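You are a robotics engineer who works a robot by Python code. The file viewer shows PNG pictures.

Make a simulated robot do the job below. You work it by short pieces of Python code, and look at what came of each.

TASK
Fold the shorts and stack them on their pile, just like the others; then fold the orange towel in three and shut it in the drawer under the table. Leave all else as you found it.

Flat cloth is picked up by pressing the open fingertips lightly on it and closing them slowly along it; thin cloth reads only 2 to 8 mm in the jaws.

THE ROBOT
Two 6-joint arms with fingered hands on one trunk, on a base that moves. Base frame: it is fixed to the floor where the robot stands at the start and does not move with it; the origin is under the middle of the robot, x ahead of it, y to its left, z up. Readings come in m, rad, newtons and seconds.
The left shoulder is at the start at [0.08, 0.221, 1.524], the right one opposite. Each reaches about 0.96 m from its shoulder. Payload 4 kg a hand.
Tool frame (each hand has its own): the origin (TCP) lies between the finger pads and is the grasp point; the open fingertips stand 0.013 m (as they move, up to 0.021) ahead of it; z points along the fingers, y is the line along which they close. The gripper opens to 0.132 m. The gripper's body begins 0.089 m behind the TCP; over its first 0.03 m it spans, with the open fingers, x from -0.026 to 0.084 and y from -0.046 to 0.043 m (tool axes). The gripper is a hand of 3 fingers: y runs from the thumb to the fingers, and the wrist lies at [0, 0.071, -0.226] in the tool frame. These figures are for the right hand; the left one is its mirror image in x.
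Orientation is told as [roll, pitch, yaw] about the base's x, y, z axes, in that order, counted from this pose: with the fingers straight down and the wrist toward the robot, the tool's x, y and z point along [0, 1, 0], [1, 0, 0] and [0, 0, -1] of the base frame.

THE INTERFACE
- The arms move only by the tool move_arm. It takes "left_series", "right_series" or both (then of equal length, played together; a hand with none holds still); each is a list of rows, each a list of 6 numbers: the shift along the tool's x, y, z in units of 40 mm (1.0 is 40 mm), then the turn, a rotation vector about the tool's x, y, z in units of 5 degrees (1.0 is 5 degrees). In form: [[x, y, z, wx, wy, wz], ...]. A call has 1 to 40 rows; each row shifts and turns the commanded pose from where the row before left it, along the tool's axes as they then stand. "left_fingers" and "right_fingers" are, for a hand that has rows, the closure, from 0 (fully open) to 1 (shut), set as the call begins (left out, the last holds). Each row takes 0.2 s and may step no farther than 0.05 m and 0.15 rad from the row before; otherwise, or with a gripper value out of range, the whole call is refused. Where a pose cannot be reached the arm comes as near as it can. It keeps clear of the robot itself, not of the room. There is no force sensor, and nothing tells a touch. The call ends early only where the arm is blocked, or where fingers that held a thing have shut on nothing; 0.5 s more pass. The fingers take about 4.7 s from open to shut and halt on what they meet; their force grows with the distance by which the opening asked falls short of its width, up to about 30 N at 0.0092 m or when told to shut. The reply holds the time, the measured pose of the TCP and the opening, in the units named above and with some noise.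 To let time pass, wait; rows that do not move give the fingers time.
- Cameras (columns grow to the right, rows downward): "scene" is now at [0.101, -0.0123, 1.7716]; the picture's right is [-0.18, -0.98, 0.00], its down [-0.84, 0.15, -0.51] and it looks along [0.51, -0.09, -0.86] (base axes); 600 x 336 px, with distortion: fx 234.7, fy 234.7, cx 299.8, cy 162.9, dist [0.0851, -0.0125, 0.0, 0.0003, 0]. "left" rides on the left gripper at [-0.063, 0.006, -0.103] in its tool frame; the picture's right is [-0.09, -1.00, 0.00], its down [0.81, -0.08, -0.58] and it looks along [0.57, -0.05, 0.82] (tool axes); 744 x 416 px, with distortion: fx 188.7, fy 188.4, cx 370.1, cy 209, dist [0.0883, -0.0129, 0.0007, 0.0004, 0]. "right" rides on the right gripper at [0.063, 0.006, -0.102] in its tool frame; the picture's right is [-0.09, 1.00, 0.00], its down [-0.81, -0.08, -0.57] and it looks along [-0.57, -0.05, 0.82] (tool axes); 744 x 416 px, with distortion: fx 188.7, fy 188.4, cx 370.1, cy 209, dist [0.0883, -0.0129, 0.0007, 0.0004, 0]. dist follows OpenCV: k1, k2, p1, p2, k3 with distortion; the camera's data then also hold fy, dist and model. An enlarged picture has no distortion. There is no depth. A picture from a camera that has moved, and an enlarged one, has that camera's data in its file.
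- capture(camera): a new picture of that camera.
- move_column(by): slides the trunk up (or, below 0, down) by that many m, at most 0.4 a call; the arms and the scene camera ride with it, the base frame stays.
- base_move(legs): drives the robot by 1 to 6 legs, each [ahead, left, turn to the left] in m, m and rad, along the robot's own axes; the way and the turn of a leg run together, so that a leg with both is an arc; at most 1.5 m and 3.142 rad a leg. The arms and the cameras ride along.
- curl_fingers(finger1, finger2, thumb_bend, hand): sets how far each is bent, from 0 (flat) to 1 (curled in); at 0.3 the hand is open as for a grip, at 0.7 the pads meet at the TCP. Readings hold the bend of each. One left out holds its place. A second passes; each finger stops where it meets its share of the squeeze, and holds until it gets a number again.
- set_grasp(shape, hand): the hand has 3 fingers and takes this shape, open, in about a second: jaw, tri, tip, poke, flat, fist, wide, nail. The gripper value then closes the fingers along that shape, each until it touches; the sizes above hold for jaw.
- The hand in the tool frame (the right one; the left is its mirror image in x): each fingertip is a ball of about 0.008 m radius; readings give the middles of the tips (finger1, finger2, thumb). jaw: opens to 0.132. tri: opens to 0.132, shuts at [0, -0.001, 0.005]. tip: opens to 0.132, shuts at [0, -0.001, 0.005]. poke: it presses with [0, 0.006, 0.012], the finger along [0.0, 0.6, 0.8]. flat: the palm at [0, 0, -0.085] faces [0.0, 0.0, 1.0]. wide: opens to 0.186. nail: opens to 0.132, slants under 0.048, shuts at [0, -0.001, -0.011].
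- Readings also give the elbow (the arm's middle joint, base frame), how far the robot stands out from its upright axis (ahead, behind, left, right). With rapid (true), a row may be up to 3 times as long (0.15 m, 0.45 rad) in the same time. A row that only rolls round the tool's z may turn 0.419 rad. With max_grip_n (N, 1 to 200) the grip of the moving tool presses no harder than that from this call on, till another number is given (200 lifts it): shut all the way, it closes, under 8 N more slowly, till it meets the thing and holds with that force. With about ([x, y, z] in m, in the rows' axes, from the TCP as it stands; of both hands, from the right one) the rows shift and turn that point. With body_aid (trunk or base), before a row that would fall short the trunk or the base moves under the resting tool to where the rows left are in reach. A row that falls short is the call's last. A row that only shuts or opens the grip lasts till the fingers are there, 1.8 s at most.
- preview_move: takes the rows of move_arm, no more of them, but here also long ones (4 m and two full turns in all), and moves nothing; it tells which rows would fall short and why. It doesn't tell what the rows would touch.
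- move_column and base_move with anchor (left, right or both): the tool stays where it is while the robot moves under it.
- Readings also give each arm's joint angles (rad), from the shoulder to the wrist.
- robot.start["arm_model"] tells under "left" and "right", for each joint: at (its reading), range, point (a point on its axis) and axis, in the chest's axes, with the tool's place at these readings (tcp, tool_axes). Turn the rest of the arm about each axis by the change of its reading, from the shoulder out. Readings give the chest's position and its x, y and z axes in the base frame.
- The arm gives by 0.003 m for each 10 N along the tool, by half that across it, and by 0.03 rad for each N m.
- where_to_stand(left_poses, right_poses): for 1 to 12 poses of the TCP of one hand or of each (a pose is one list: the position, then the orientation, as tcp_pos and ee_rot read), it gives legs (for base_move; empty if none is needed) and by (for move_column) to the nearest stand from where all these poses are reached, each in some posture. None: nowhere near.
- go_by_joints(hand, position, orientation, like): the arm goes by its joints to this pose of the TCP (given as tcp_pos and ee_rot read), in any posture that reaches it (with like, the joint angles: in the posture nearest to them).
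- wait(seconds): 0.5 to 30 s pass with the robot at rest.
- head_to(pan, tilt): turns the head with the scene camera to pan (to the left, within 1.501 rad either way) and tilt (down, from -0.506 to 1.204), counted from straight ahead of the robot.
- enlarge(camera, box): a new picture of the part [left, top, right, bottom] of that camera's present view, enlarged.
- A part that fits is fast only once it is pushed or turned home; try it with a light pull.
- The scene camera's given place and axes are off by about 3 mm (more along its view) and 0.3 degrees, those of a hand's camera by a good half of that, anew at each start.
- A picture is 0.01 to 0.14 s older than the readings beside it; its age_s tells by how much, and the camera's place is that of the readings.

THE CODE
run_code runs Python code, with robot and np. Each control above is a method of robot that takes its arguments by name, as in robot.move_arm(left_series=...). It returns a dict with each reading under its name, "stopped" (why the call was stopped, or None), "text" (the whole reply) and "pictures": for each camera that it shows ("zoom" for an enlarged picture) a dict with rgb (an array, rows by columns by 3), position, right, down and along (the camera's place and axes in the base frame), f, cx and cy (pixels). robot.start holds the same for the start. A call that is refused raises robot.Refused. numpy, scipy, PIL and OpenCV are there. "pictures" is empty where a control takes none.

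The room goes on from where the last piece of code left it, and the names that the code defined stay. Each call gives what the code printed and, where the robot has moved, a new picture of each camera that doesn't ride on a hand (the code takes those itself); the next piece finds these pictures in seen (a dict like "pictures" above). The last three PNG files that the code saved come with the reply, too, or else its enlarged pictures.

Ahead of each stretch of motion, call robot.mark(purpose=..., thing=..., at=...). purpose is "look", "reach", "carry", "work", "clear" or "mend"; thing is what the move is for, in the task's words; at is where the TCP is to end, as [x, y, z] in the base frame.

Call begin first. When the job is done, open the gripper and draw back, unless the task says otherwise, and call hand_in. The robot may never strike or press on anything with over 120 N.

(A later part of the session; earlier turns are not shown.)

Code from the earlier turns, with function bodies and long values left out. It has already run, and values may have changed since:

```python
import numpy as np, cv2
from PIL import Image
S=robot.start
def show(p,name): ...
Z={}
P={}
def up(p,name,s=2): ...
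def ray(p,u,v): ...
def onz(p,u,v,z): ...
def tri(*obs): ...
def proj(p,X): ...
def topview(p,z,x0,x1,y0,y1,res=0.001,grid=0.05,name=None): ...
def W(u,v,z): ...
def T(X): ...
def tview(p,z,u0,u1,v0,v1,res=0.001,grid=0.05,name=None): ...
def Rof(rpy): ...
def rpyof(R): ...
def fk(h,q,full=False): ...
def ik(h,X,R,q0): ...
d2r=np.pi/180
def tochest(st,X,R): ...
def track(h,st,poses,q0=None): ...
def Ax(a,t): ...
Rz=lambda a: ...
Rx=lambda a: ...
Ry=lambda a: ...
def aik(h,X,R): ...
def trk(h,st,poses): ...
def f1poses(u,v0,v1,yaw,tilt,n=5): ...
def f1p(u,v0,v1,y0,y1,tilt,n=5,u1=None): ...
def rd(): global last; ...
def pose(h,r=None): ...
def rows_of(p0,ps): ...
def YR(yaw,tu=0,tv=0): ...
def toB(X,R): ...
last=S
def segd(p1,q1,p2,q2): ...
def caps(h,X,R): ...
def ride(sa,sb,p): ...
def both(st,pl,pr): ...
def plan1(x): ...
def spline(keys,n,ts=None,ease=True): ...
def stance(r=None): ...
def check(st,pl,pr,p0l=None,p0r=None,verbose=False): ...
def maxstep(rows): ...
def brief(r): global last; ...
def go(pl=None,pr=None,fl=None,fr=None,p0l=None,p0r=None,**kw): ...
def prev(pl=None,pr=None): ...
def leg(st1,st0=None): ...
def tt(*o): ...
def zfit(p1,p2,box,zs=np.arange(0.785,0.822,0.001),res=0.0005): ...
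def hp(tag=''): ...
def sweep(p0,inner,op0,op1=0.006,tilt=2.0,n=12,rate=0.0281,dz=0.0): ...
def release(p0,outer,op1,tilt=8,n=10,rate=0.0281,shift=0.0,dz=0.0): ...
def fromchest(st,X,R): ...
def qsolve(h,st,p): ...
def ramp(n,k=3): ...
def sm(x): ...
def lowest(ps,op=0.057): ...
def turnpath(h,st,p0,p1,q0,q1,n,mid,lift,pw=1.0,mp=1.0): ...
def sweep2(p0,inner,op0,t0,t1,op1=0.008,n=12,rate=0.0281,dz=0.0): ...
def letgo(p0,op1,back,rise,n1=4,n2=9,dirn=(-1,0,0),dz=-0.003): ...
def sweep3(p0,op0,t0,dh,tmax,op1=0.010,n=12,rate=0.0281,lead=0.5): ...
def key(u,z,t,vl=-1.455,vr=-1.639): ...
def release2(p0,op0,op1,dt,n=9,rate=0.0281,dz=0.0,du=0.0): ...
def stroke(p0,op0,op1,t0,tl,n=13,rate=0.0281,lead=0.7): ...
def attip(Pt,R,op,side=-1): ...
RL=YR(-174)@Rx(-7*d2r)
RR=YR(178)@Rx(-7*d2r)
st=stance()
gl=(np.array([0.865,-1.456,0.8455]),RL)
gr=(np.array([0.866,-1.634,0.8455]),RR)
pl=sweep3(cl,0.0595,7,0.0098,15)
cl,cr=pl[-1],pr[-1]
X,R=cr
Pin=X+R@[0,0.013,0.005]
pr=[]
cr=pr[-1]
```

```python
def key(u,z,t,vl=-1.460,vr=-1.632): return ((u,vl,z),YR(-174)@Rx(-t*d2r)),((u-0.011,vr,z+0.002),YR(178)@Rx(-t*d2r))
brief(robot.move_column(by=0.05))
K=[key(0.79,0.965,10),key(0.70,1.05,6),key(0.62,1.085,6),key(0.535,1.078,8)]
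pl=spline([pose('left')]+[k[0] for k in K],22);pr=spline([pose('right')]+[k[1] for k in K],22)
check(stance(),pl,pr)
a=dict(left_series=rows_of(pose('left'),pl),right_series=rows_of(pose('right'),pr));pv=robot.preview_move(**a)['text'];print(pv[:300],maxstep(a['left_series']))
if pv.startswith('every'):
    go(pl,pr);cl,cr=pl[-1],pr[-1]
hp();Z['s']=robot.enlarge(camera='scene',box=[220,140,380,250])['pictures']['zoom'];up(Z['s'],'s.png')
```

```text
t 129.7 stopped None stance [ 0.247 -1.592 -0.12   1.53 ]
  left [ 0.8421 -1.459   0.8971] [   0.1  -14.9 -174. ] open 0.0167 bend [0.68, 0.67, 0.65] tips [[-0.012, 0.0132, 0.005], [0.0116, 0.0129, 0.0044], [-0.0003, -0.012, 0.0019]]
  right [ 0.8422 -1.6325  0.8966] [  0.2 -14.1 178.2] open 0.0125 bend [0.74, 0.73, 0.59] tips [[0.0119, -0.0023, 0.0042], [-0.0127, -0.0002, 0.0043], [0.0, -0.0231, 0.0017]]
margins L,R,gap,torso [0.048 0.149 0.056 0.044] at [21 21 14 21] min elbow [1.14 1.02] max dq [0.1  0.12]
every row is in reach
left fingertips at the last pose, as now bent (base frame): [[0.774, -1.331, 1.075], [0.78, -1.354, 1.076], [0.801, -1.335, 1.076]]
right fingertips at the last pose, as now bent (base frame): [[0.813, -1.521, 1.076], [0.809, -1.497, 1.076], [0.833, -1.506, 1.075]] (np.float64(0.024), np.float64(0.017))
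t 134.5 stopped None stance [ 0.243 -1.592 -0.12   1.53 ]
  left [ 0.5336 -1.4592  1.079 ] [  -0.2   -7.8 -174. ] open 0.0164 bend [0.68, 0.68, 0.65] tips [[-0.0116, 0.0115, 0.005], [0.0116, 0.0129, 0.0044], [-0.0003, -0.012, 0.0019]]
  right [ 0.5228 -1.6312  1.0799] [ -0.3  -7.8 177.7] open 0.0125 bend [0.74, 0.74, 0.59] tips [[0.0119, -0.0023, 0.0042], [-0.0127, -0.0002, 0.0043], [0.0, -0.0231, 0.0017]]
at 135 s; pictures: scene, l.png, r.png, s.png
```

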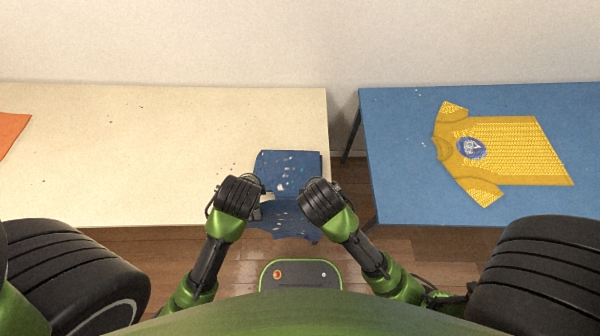

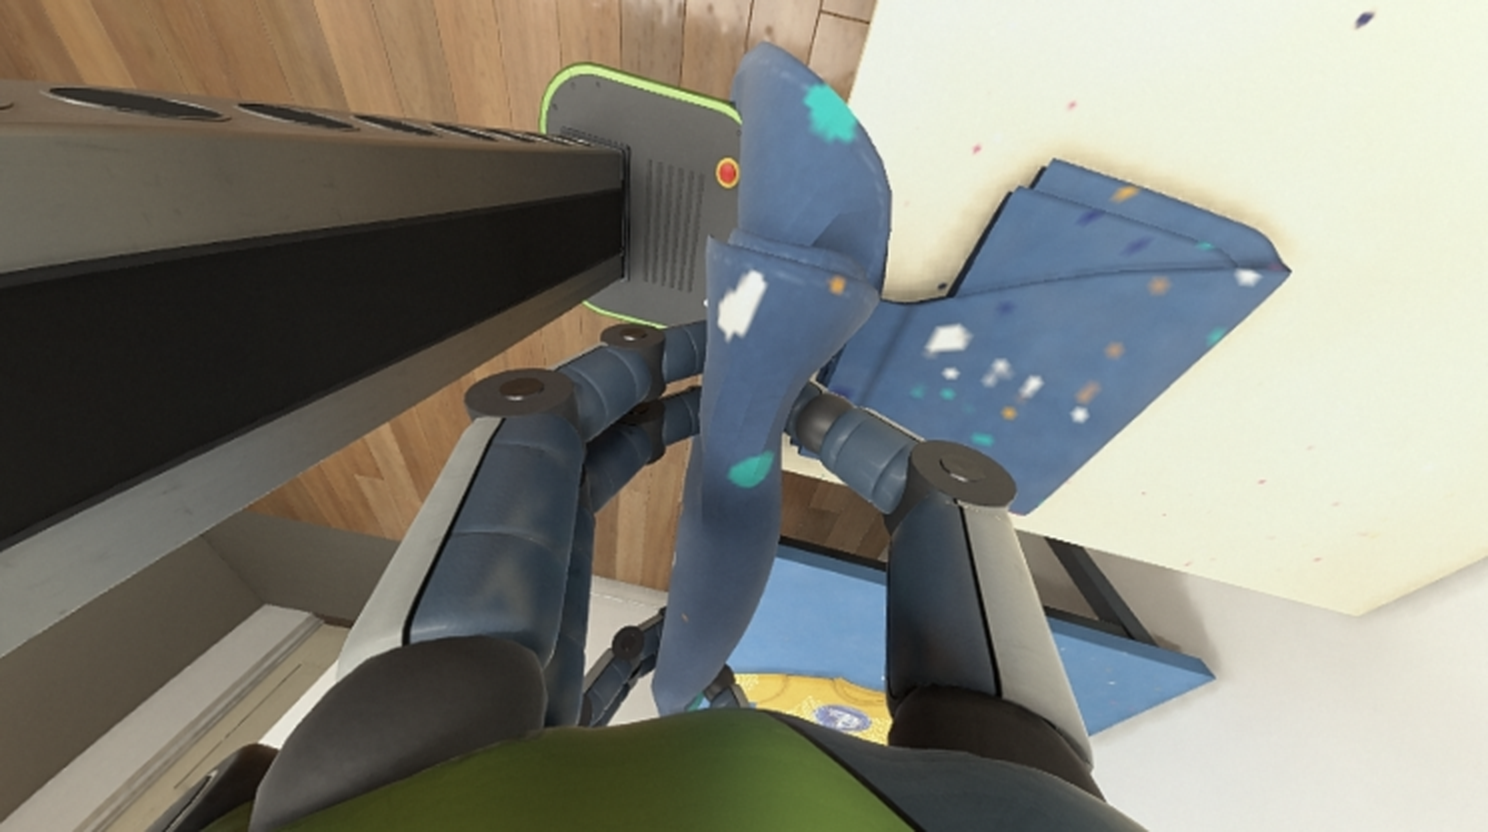

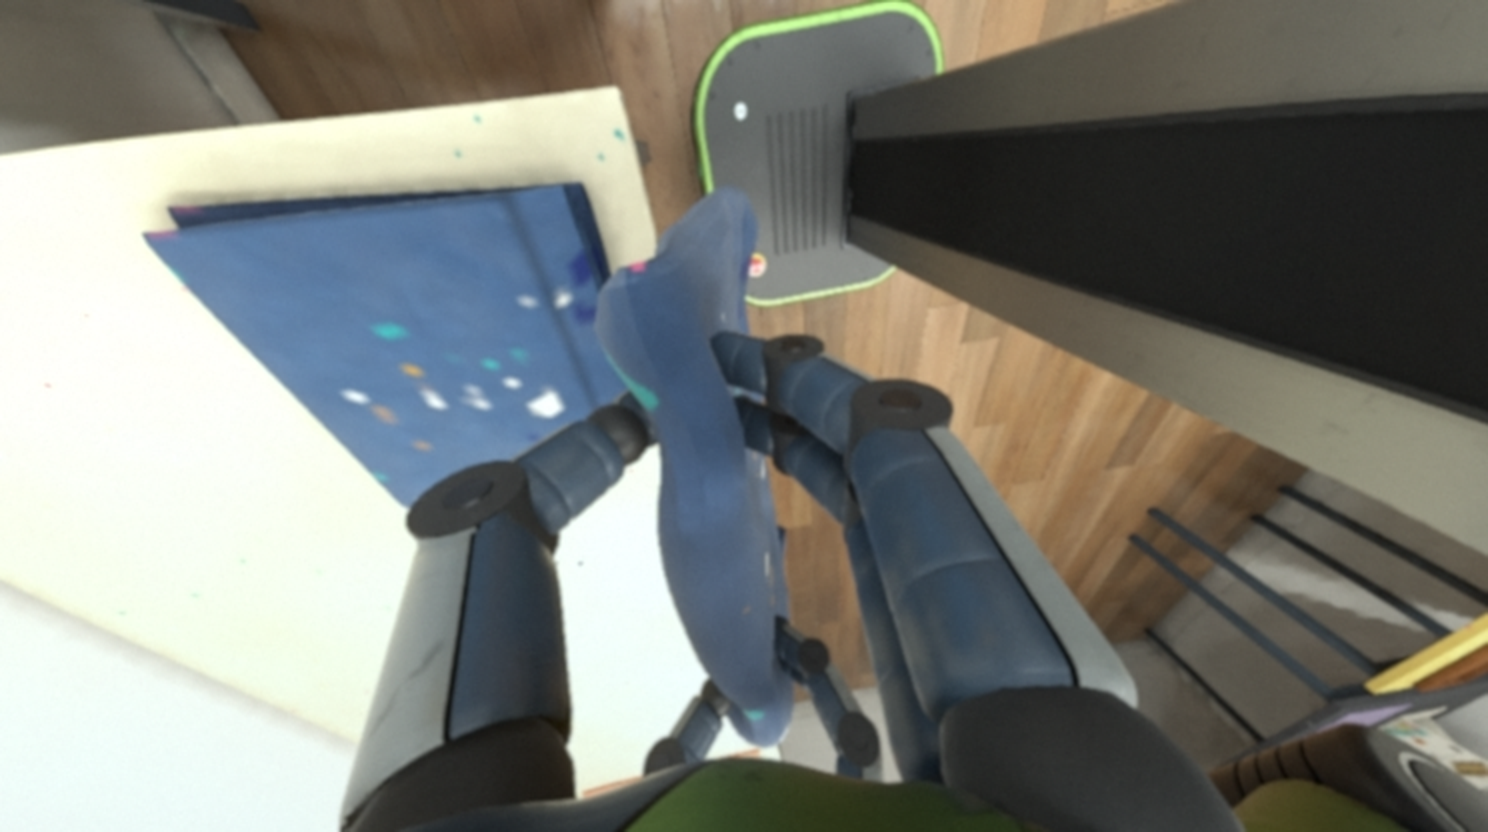

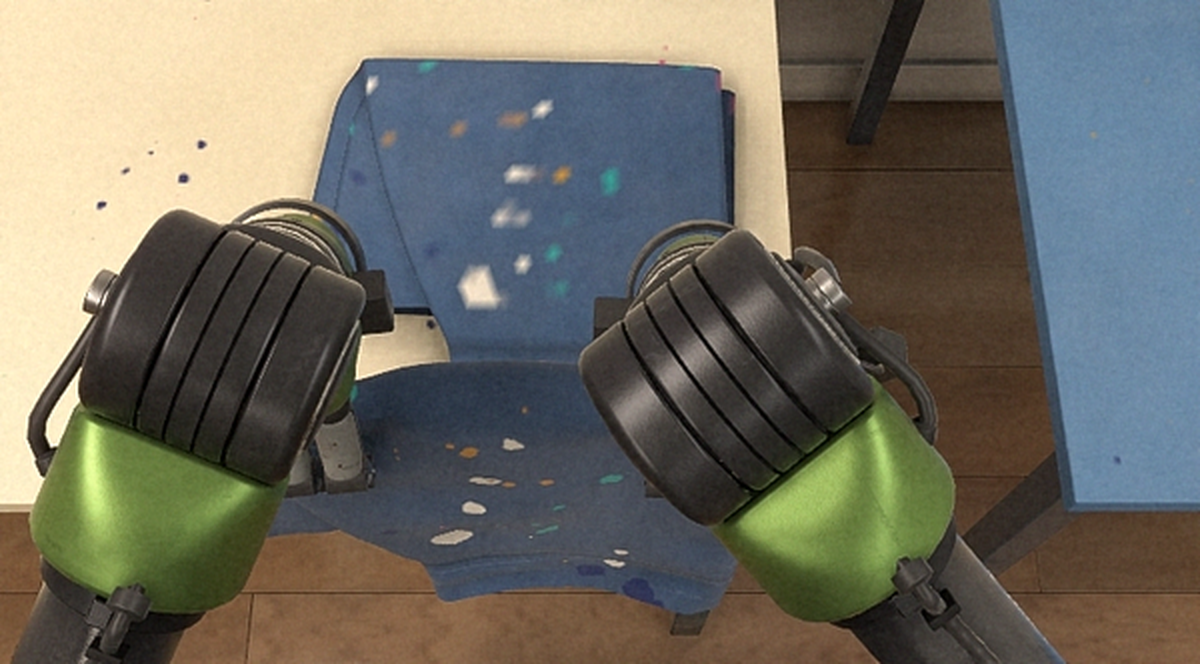

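```python
K=[key(0.522,1.0,10,-1.461,-1.633),key(0.535,0.94,12,-1.463,-1.635),key(0.61,0.932,14,-1.463,-1.635),key(0.70,0.922,15,-1.463,-1.635),key(0.79,0.89,15,-1.463,-1.635),key(0.843,0.856,15,-1.463,-1.635)]
pl=spline([cl]+[k[0] for k in K],32);pr=spline([cr]+[k[1] for k in K],32)
check(stance(),pl,pr)
a=dict(left_series=rows_of(cl,pl),right_series=rows_of(cr,pr));pv=robot.preview_move(**a)['text'];print(pv[:300],maxstep(a['left_series']))
if pv.startswith('every'):
    robot.mark(purpose='mend',thing='shorts',at=[float(a) for a in W(0.843,-1.463,0.856)])
    go(pl,pr,p0l=cl,p0r=cr);cl,cr=pl[-1],pr[-1]
hp();Z['s']=robot.enlarge(camera='scene',box=[220,130,360,225])['pictures']['zoom'];up(Z['s'],'s.png')
```

```text
margins L,R,gap,torso [0.065 0.165 0.057 0.044] at [0 0 0 2] min elbow [0.88 0.8 ] max dq [0.11 0.12]
every row is in reach
left fingertips at the last pose, as now bent (base frame): [[1.078, -1.278, 0.854], [1.084, -1.302, 0.856], [1.104, -1.283, 0.852]]
right fingertips at the last pose, as now bent (base frame): [[1.117, -1.469, 0.854], [1.112, -1.445, 0.854], [1.136, -1.454, 0.851]] (np.float64(0.018), np.float64(0.008))
t 141.9 stopped None stance [ 0.245 -1.592 -0.114  1.53 ]
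  left [ 0.8409 -1.4631  0.8572] [   0.   -15.  -174.4] open 0.0162 bend [0.68, 0.67, 0.65] tips [[-0.0116, 0.0115, 0.005], [0.0116, 0.0129, 0.0044], [-0.0003, -0.012, 0.0019]]
  right [ 0.8308 -1.6348  0.8599] [ -0.2 -14.9 177.8] open 0.0125 bend [0.74, 0.74, 0.59] tips [[0.0119, -0.0023, 0.0042], [-0.0127, -0.0002, 0.0043], [0.0, -0.0231, 0.0017]]
at 142 s; pictures: scene, l.png, r.png, s.png
```

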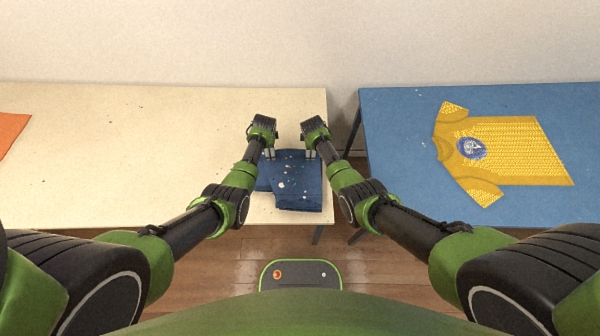

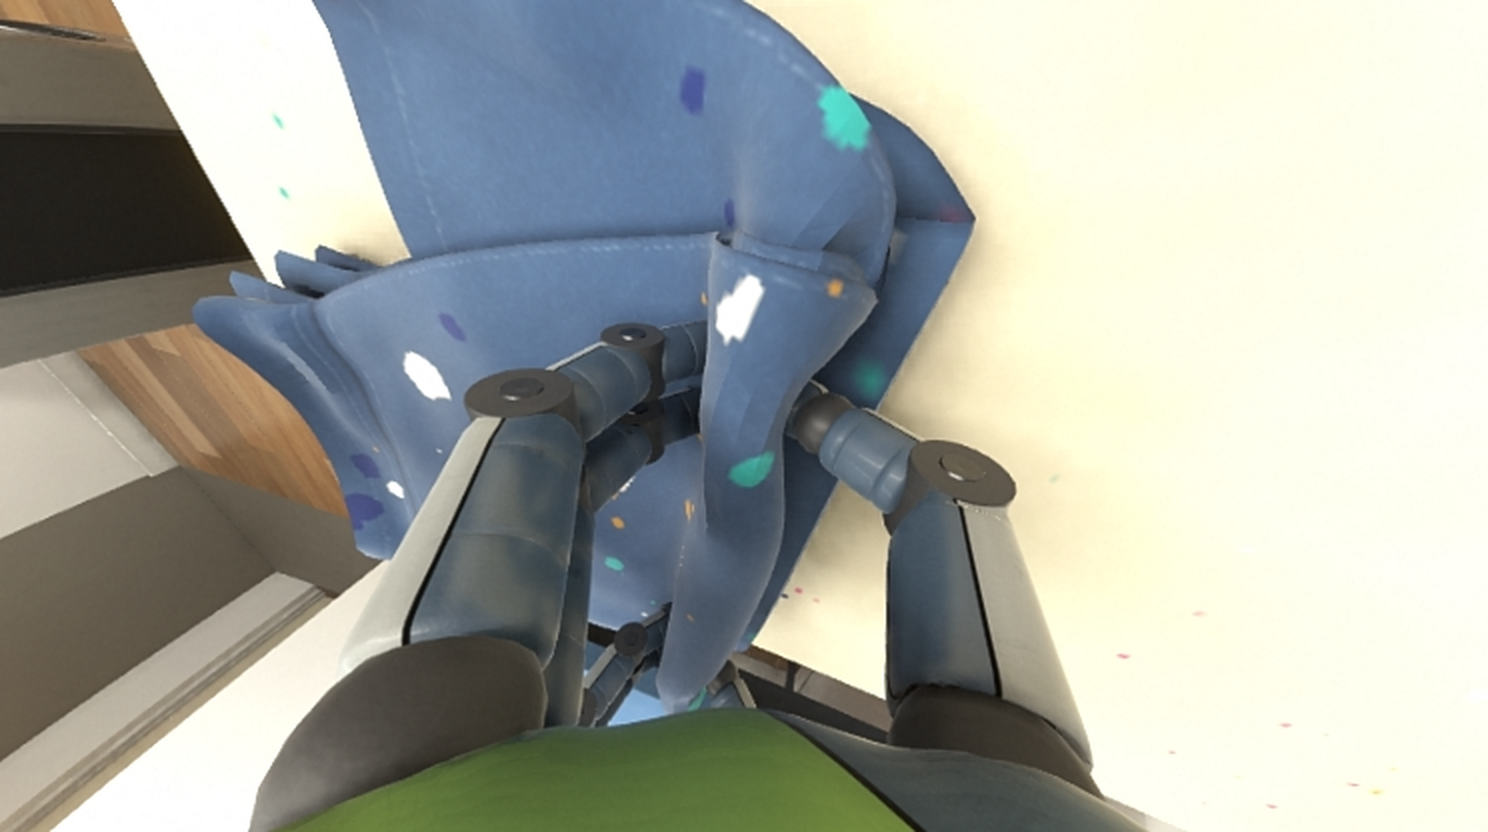

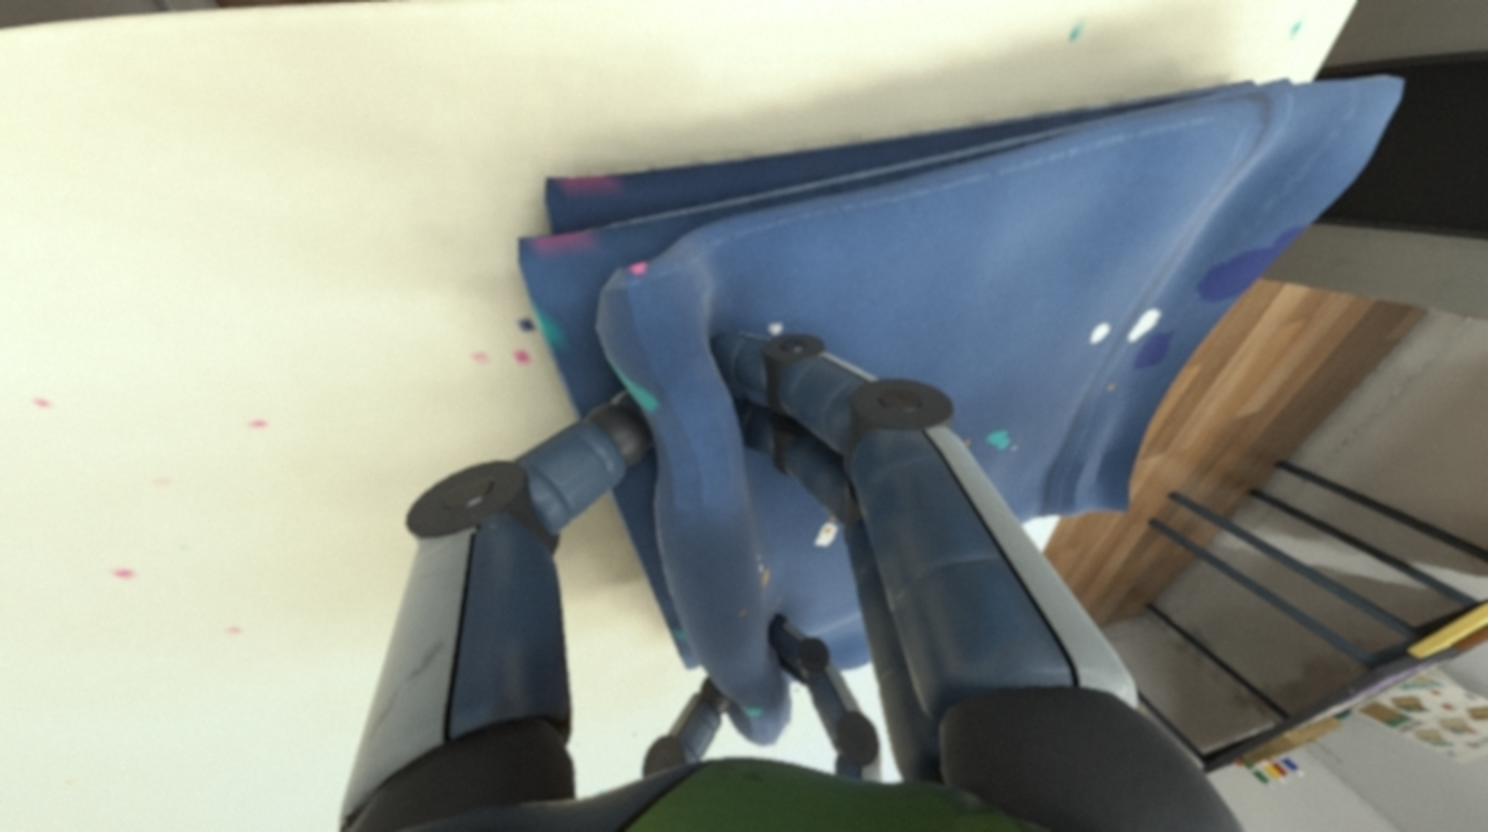

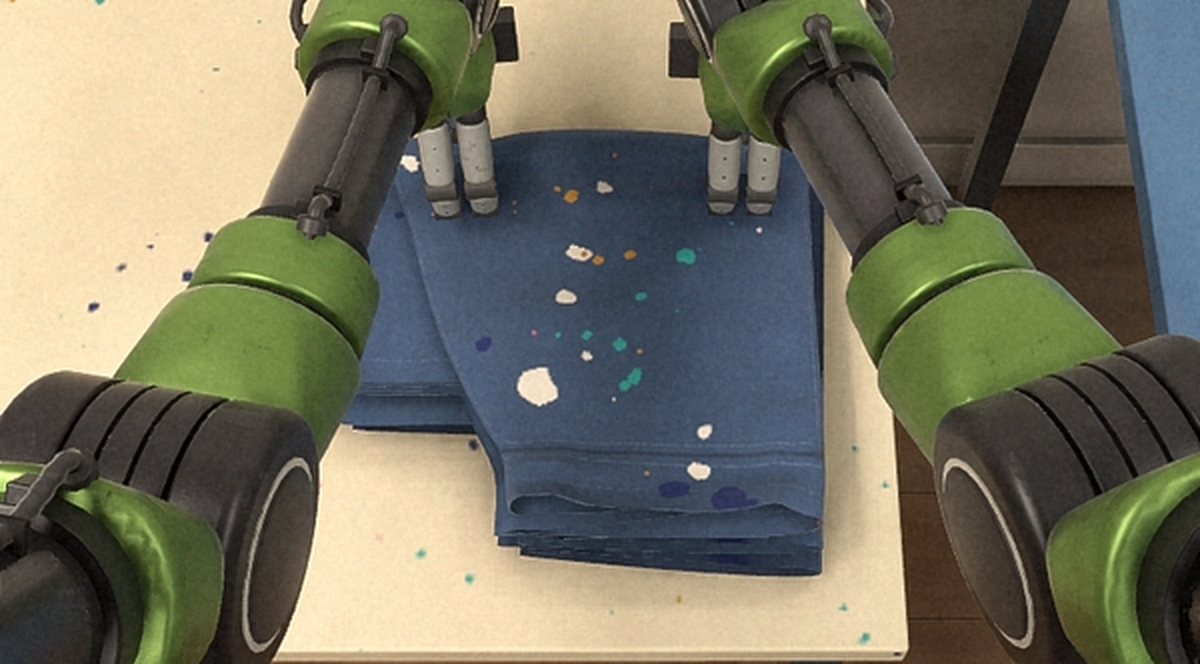

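```python
pl=release2(cl,0.010,0.052,14,dz=0.003,n=8,du=0.002);pr=release2(cr,0.010,0.052,14,dz=0.003,n=8,du=0.012)
ST=(0.41,-0.18,0,1.48)
hl=ride(ST,stance(),((1.06,-0.08,0.875),YR(-176)));hr=ride(ST,stance(),((1.055,-0.28,0.875),YR(176)))
pl+=spline([pl[-1],(pl[-1][0]+[0.004,0,0.03],pl[-1][1]),hl],9);pr+=spline([pr[-1],(pr[-1][0]+[0.004,0,0.03],pr[-1][1]),hr],9)
check(stance(),pl,pr);print(hl[0])
robot.mark(purpose='clear',thing='shorts',at=[float(a) for a in W(*hl[0])])
go(pl,pr,0.6,0.6,p0l=cl,p0r=cr);cl,cr=pl[-1],pr[-1]
hp();Z['s']=robot.enlarge(camera='scene',box=[235,138,345,218])['pictures']['zoom'];up(Z['s'],'s.png')
```

```text
margins L,R,gap,torso [0.22  0.271 0.056 0.139] at [ 0 16  6 10] min elbow [0.9  0.83] max dq [0.04 0.05]
[ 0.895  -1.4933  0.9255]
t 145.8 stopped None stance [ 0.246 -1.593 -0.114  1.53 ]
  left [ 0.8938 -1.4939  0.9254] [   0.    -0.4 -176.3] open 0.0512 bend [0.54, 0.54, 0.55] tips [[-0.0126, 0.0342, 0.0044], [0.0114, 0.0337, 0.0047], [0.0006, -0.035, 0.0045]]
  right [ 0.8887 -1.6937  0.9256] [ -0.3   0.2 175.8] open 0.0538 bend [0.54, 0.54, 0.54] tips [[0.012, 0.0343, 0.005], [-0.0122, 0.0349, 0.0052], [0.0001, -0.0352, 0.004]]
at 146 s; pictures: scene, l.png, r.png, s.png
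```

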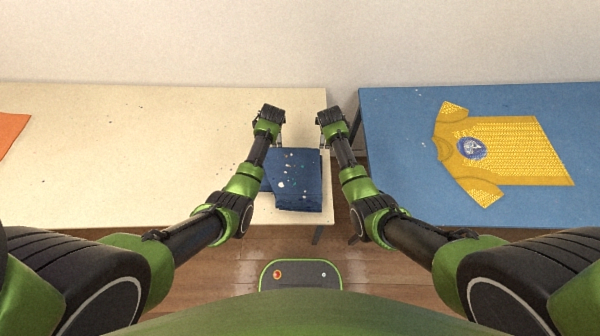

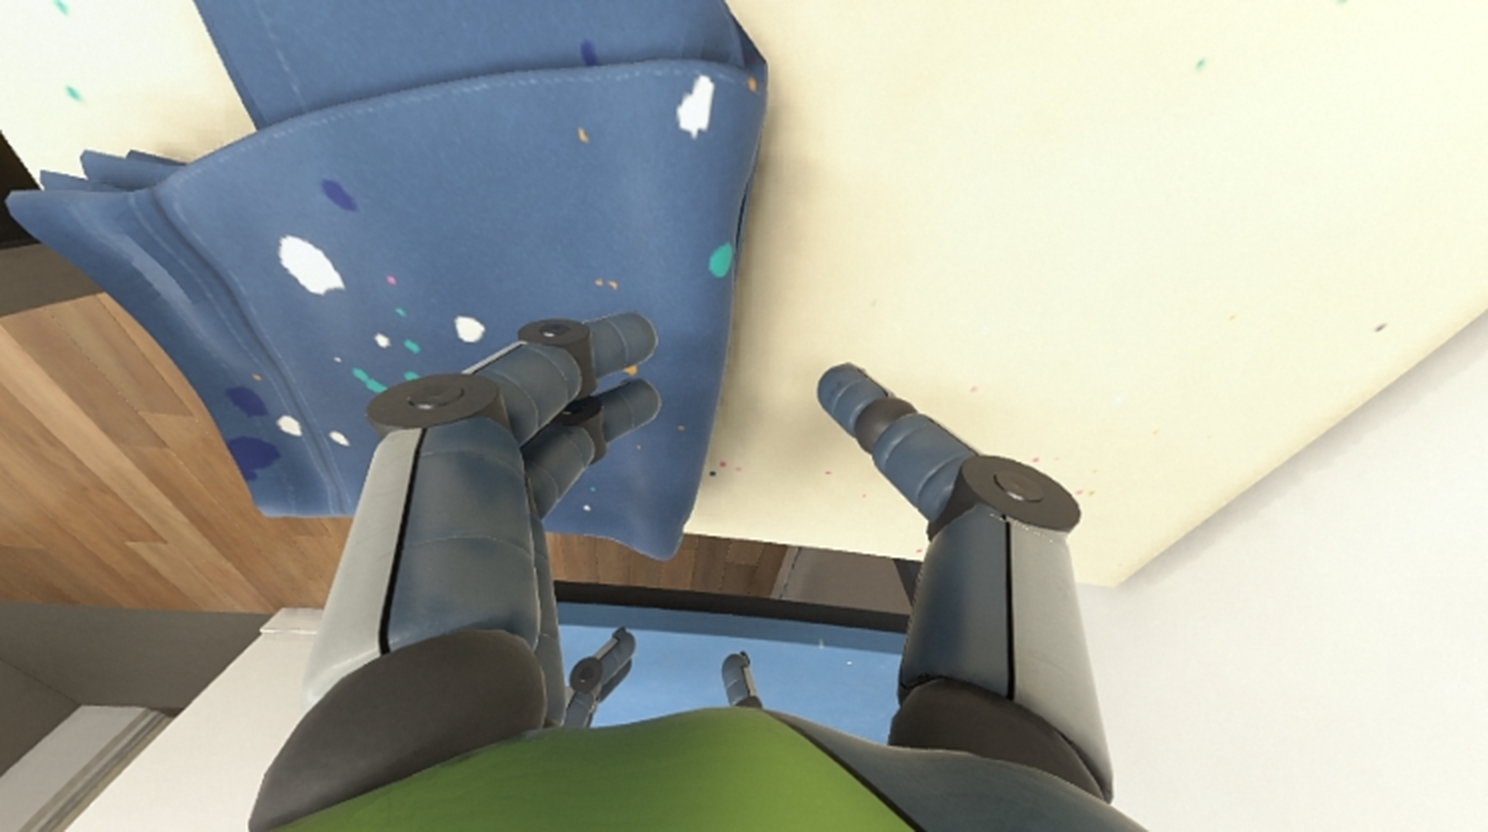

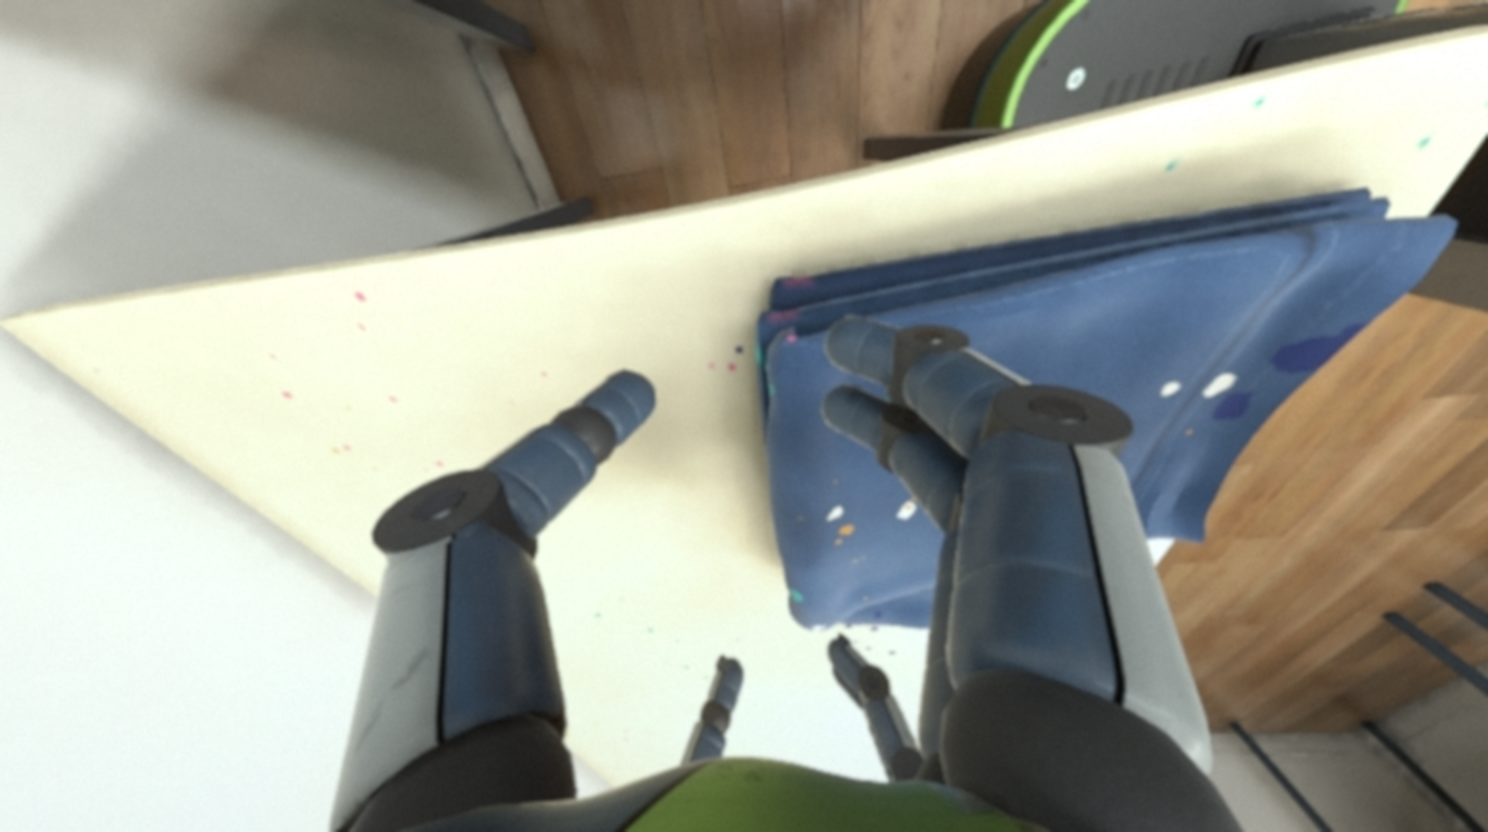

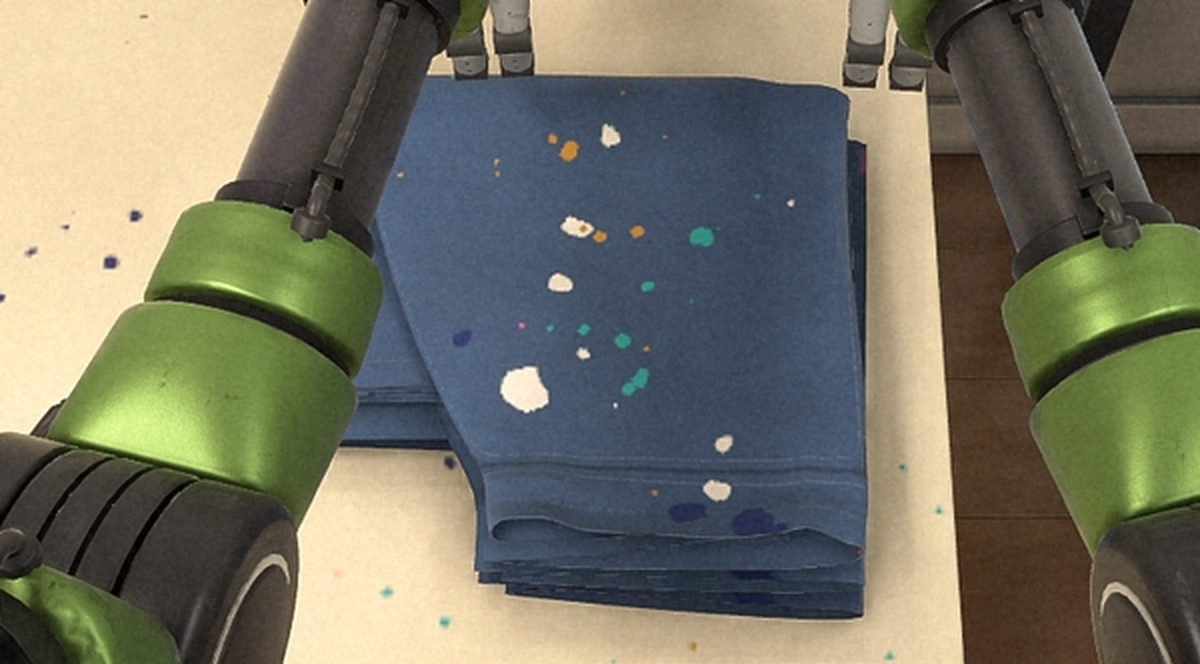

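```python
for n,p,q in [('white left',(469,329),(560,283)),('big white',(310,265),(525,389)),('purple',(339,195),(462,337)),('white near',(339,438),(724,443)),('white band',(289,425),(717,490)),('purple band2',(255,455),(754,521)),('small white',(586,508),(790,203)),('top-left corner',(8,200),(492,533)),('lower-left corner',(44,174),(480,570))]:
    print(n,tt((P['left'],p[0]/2,p[1]/2),(Z['s'],q[0]/2,q[1]/2)))
print('right corner',tt((P['right'],727,110),(Z['s'],430,279)))
```

```text
white left (array([ 0.7645, -1.5291,  0.844 ]), [0.0009, 0.0009])
big white (array([ 0.7059, -1.5119,  0.8422]), [0.0017, 0.0017])
purple (array([ 0.733 , -1.4792,  0.8465]), [0.0014, 0.0014])
white near (array([ 0.6767, -1.6138,  0.8424]), [0.001, 0.001])
white band (array([ 0.6527, -1.6099,  0.8402]), [0.0011, 0.0011])
purple band2 (array([ 0.6347, -1.6283,  0.8477]), [0.0005, 0.0005])
small white (array([ 0.811 , -1.6511,  0.8458]), [0.0002, 0.0002])
top-left corner (array([ 0.6265, -1.5003,  0.855 ]), [0.001, 0.001])
lower-left corner (array([ 0.6148, -1.4944,  0.8333]), [0.0005, 0.0005])
right corner (array([ 0.6163, -1.6785,  0.8491]), [0.0014, 0.0014])
at 146 s; pictures: none, as the robot has not moved
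```

```python
sc0=S['pictures']['scene']
print('left leg foot',T(onz(sc0,270,236,0)),T(onz(sc0,266,237,0)))
sc=robot.capture(camera='scene')['pictures']['scene'];st=stance()
for q in [(300,258),(258,288),(343,288),(266,264),(335,264)]: print(q,tochest(st,T(onz(sc,*q,0.23)),np.eye(3))[0][:2])
print(last['stands out'])
Z['t']=Z['towel'];tview(Z['t'],0.803,0.5,1.2,-0.42,0.1,res=0.0008,name='top_t.png')
for bu,zc in ((0.33,1.36),(0.33,1.38),(0.32,1.35)):
  st=(bu,-0.19,0,zc)
  for u,z,t in ((1.075,0.813,4),(1.05,0.813,8),(0.95,0.92,0),(0.80,0.83,-20),(0.64,0.813,-5),(0.66,0.813,-12),(0.77,0.92,0),(0.90,0.83,20),(0.99,0.83,-5)):
    e=both(st,((u,-0.08,z),YR(-176)@Rx(-t*d2r)),((u,-0.28,z),YR(177)@Rx(-t*d2r)));print(bu,zc,u,t,np.round(e[:4],3),None if e[4] is None else e[4][2].round(2))
```

```text
left leg foot [0.5801 0.022  0.    ] [0.5838 0.0514 0.    ]
(300, 258) [ 0.2287 -0.0007]
(258, 288) [0.0747 0.2384]
(343, 288) [ 0.0756 -0.2456]
(266, 264) [0.1967 0.2023]
(335, 264) [ 0.1974 -0.2096]
[0.72, 0.29, 0.31, 0.31]
0.33 1.36 1.075 4 [0.197 0.218 0.083 0.242] 0.69
0.33 1.36 1.05 8 [0.17  0.189 0.085 0.232] 0.79
0.33 1.36 0.95 0 [0.139 0.158 0.081 0.143] 1.69
0.33 1.36 0.8 -20 [0.525 0.543 0.072 0.06 ] 2.04
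0.33 1.36 0.64 -5 [0.31  0.33  0.079 0.053] 2.26
0.33 1.36 0.66 -12 [0.34  0.36  0.076 0.051] 2.23
0.33 1.36 0.77 0 [0.223 0.253 0.081 0.063] 2.24
0.33 1.36 0.9 20 [0.139 0.159 0.091 0.152] 1.42
0.33 1.36 0.99 -5 [0.212 0.233 0.079 0.143] 1.41
0.33 1.38 1.075 4 [0.223 0.249 0.083 0.249] 0.56
0.33 1.38 1.05 8 [0.186 0.207 0.085 0.237] 0.69
0.33 1.38 0.95 0 [0.15  0.169 0.081 0.139] 1.66
0.33 1.38 0.8 -20 [0.581 0.599 0.072 0.06 ] 1.98
0.33 1.38 0.64 -5 [0.367 0.387 0.079 0.054] 2.2
0.33 1.38 0.66 -12 [0.4   0.418 0.076 0.052] 2.17
0.33 1.38 0.77 0 [0.241 0.272 0.081 0.061] 2.2
0.33 1.38 0.9 20 [0.144 0.165 0.091 0.151] 1.37
0.33 1.38 0.99 -5 [0.229 0.252 0.079 0.143] 1.36
0.32 1.35 1.075 4 [0.196 0.217 0.083 0.251] 0.63
0.32 1.35 1.05 8 [0.167 0.186 0.085 0.24 ] 0.74
0.32 1.35 0.95 0 [0.132 0.15  0.081 0.151] 1.67
0.32 1.35 0.8 -20 [0.505 0.537 0.072 0.06 ] 2.05
0.32 1.35 0.64 -5 [0.295 0.315 0.079 0.054] 2.27
0.32 1.35 0.66 -12 [0.324 0.344 0.076 0.054] 2.24
0.32 1.35 0.77 0 [0.206 0.234 0.081 0.066] 2.23
0.32 1.35 0.9 20 [0.134 0.154 0.091 0.16 ] 1.4
0.32 1.35 0.99 -5 [0.203 0.224 0.079 0.151] 1.39
at 146 s; pictures: top_t.png
```

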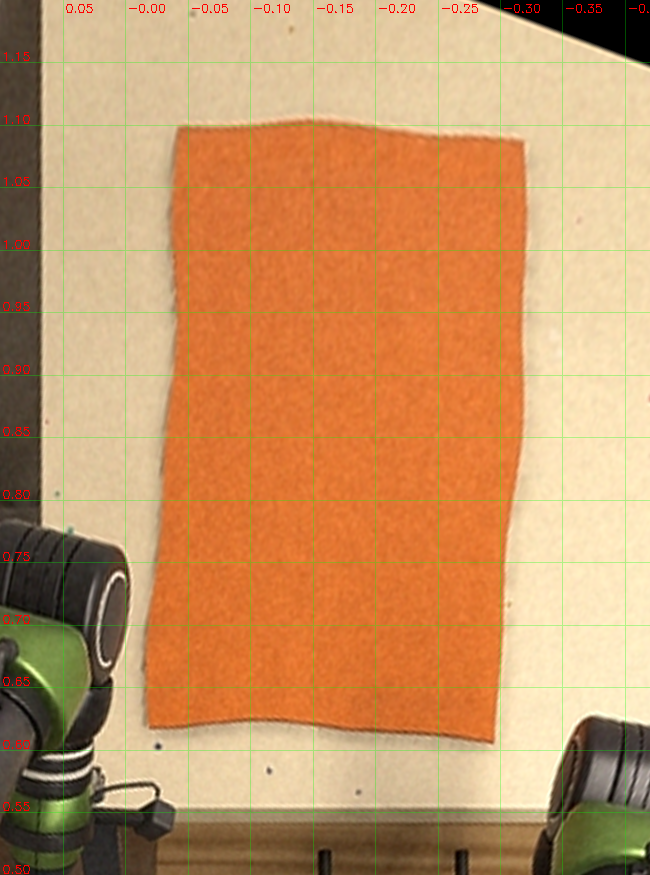

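```python
ST=(0.328,-0.205,0,1.36)
robot.mark(purpose='reach',thing='orange towel',at=[float(a) for a in W(1.078,-0.08,0.813)])
r=brief(robot.base_move(legs=[leg(ST)]))
if r['stopped'] is None: brief(robot.move_column(by=ST[3]-stance()[3],anchor='both'))
hp();Z['s']=robot.enlarge(camera='scene',box=[180,70,420,250])['pictures']['zoom'];up(Z['s'],'s.png')
```

```text
t 153.2 stopped None stance [ 0.315 -0.189  1.176  1.53 ]
  left [ 0.9598 -0.0755  0.9256] [   0.    -0.3 -174.9] open 0.0512 bend [0.54, 0.54, 0.55] tips [[-0.0126, 0.0342, 0.0044], [0.0114, 0.0337, 0.0047], [0.0006, -0.035, 0.0045]]
  right [ 0.9595 -0.2755  0.9256] [ -0.3   0.2 177. ] open 0.0538 bend [0.54, 0.54, 0.54] tips [[0.012, 0.0343, 0.005], [-0.0122, 0.0349, 0.0052], [0.0001, -0.0352, 0.004]]
t 156.3 stopped None stance [ 0.315 -0.189  1.176  1.36 ]
  left [ 0.9601 -0.075   0.9263] [   0.1   -0.3 -174.9] open 0.0512 bend [0.54, 0.54, 0.55] tips [[-0.0126, 0.0342, 0.0044], [0.0114, 0.0337, 0.0047], [0.0006, -0.035, 0.0045]]
  right [ 0.9597 -0.2746  0.9266] [ -0.3   0.2 177. ] open 0.0538 bend [0.54, 0.54, 0.54] tips [[0.012, 0.0343, 0.005], [-0.0122, 0.0349, 0.0052], [0.0001, -0.0352, 0.004]]
at 156 s; pictures: scene, l.png, r.png, s.png
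```

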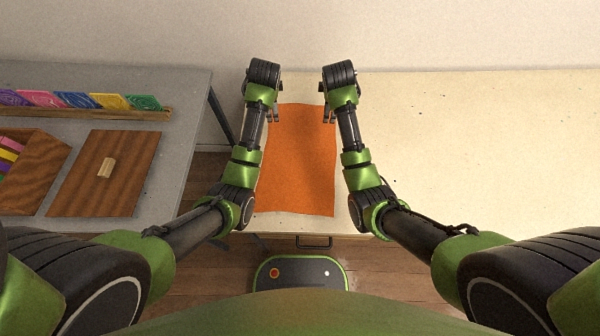

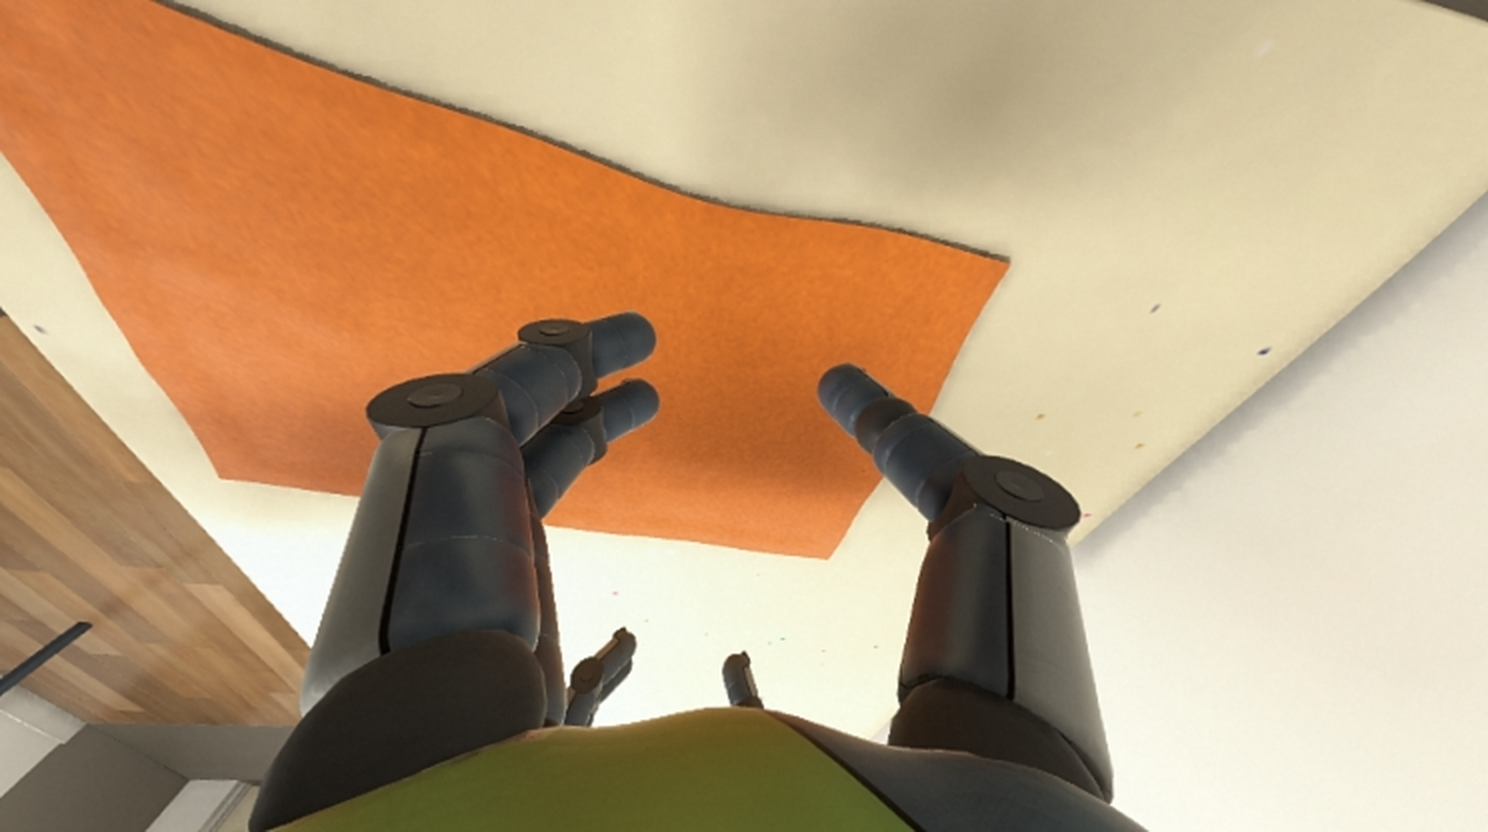

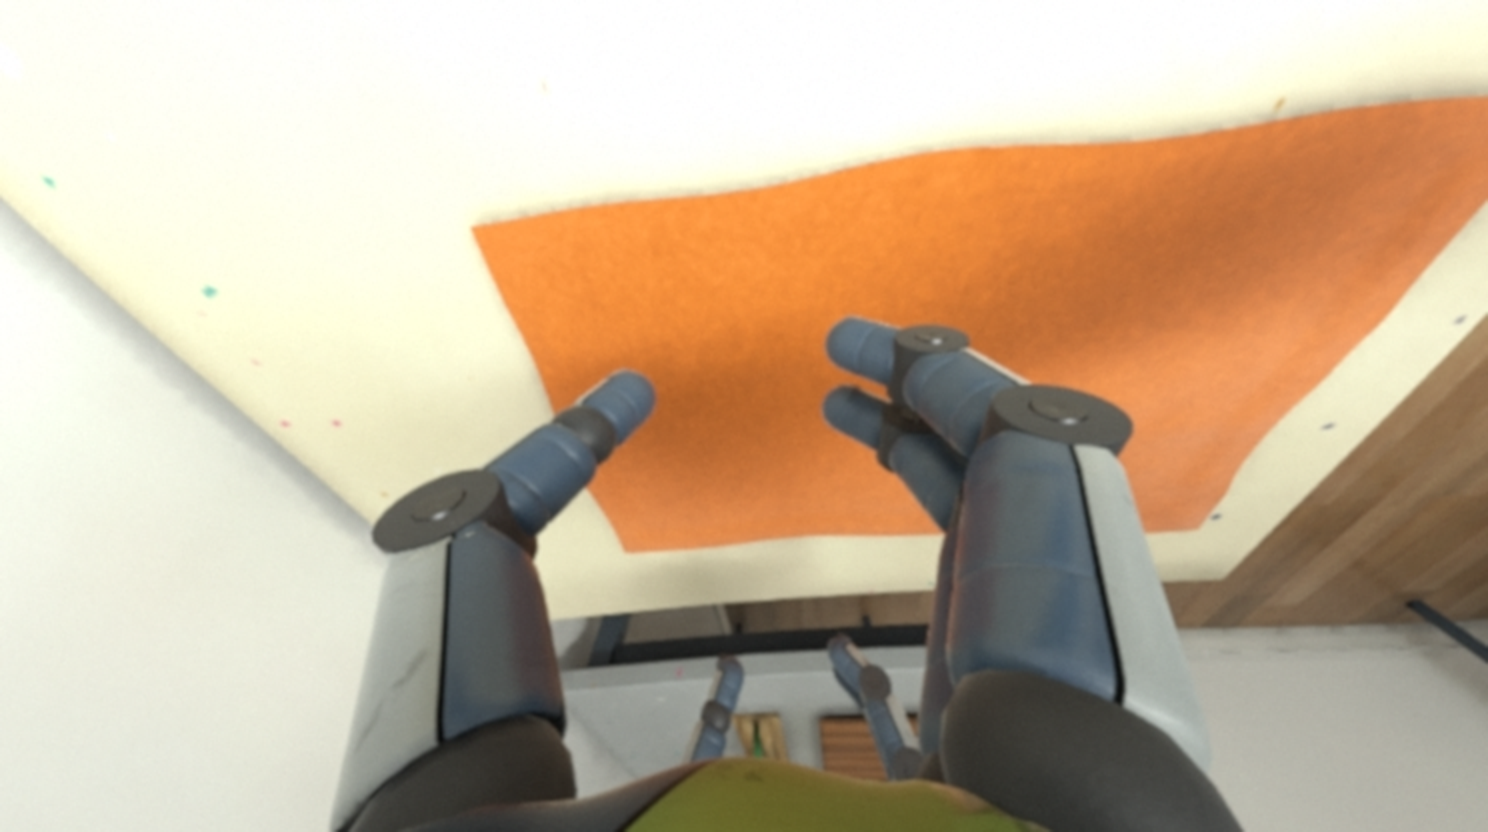

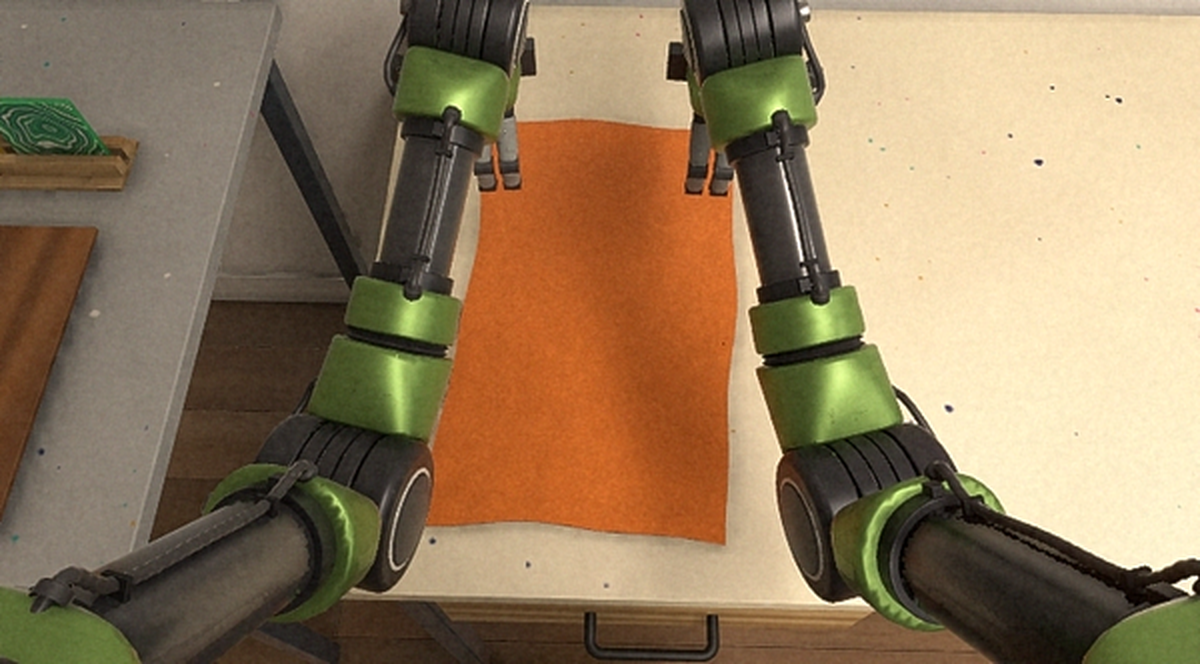

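```python
for n,p,q in [('far left',(1009,262),(625,551)),('far right',(830,559),(472,228))]:
    print(n,tt((P['left'],p[0]/2,p[1]/2),(P['right'],q[0]/2,q[1]/2)))
print('near right',tt((P['left'],109.5,239),(Z['s'],362.5,272)),'near left',T(onz(P['right'],600,264,0.804)),'spot',tt((P['right'],664,213),(Z['s'],264,282.5)),tt((P['right'],730,160),(Z['s'],303,292.5)))
a=tview(P['left'],0.804,0.98,1.16,-0.36,0.0,res=0.0005,grid=0.025)
b=tview(P['right'],0.804,0.98,1.16,-0.36,0.0,res=0.0005,grid=0.025)
Image.fromarray(np.vstack([a,b])).save('hands.png')
tview(Z['s'],0.804,0.45,1.2,-0.45,0.1,res=0.0008,name='top_t.png')
for u,t in ((1.082,3),(1.082,0),(1.06,6)):
    e=both(stance(),((u,-0.085,0.813),YR(-177)@Rx(-t*d2r)),((u-0.008,-0.28,0.813),YR(177)@Rx(-t*d2r)));print(np.round(e[:4],3),e[4],e[5])
```

```text
far left (array([ 1.1028, -0.041 ,  0.804 ]), [0.0012, 0.0012])
far right (array([ 1.0933, -0.3178,  0.8035]), [0.0007, 0.0007])
near right (array([ 0.6069, -0.2963,  0.8025]), [0.0014, 0.0014]) near left [ 0.6167 -0.0164  0.804 ] spot (array([ 0.586 , -0.1162,  0.7998]), [0.0018, 0.0018]) (array([ 0.5693, -0.1878,  0.8003]), [0.0014, 0.0014])
[-0.114  0.226 -1.    -1.   ] None [ 0.1873  0.8286  0.5769 -0.2196 -0.7906 -2.7765]
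[0.241 0.235 0.078 0.24 ] [-0.2139  0.8637  0.4989  0.2462 -0.6969  2.7614] [ 0.1922  0.7619  0.6925 -0.2392 -0.7905 -2.7667]
[0.192 0.195 0.08  0.24 ] [-0.2114  0.8616  0.5216  0.1862 -0.8147  2.8101] [ 0.1896  0.7637  0.7074 -0.1856 -0.9046 -2.8069]
at 156 s; pictures: hands.png, top_t.png
```

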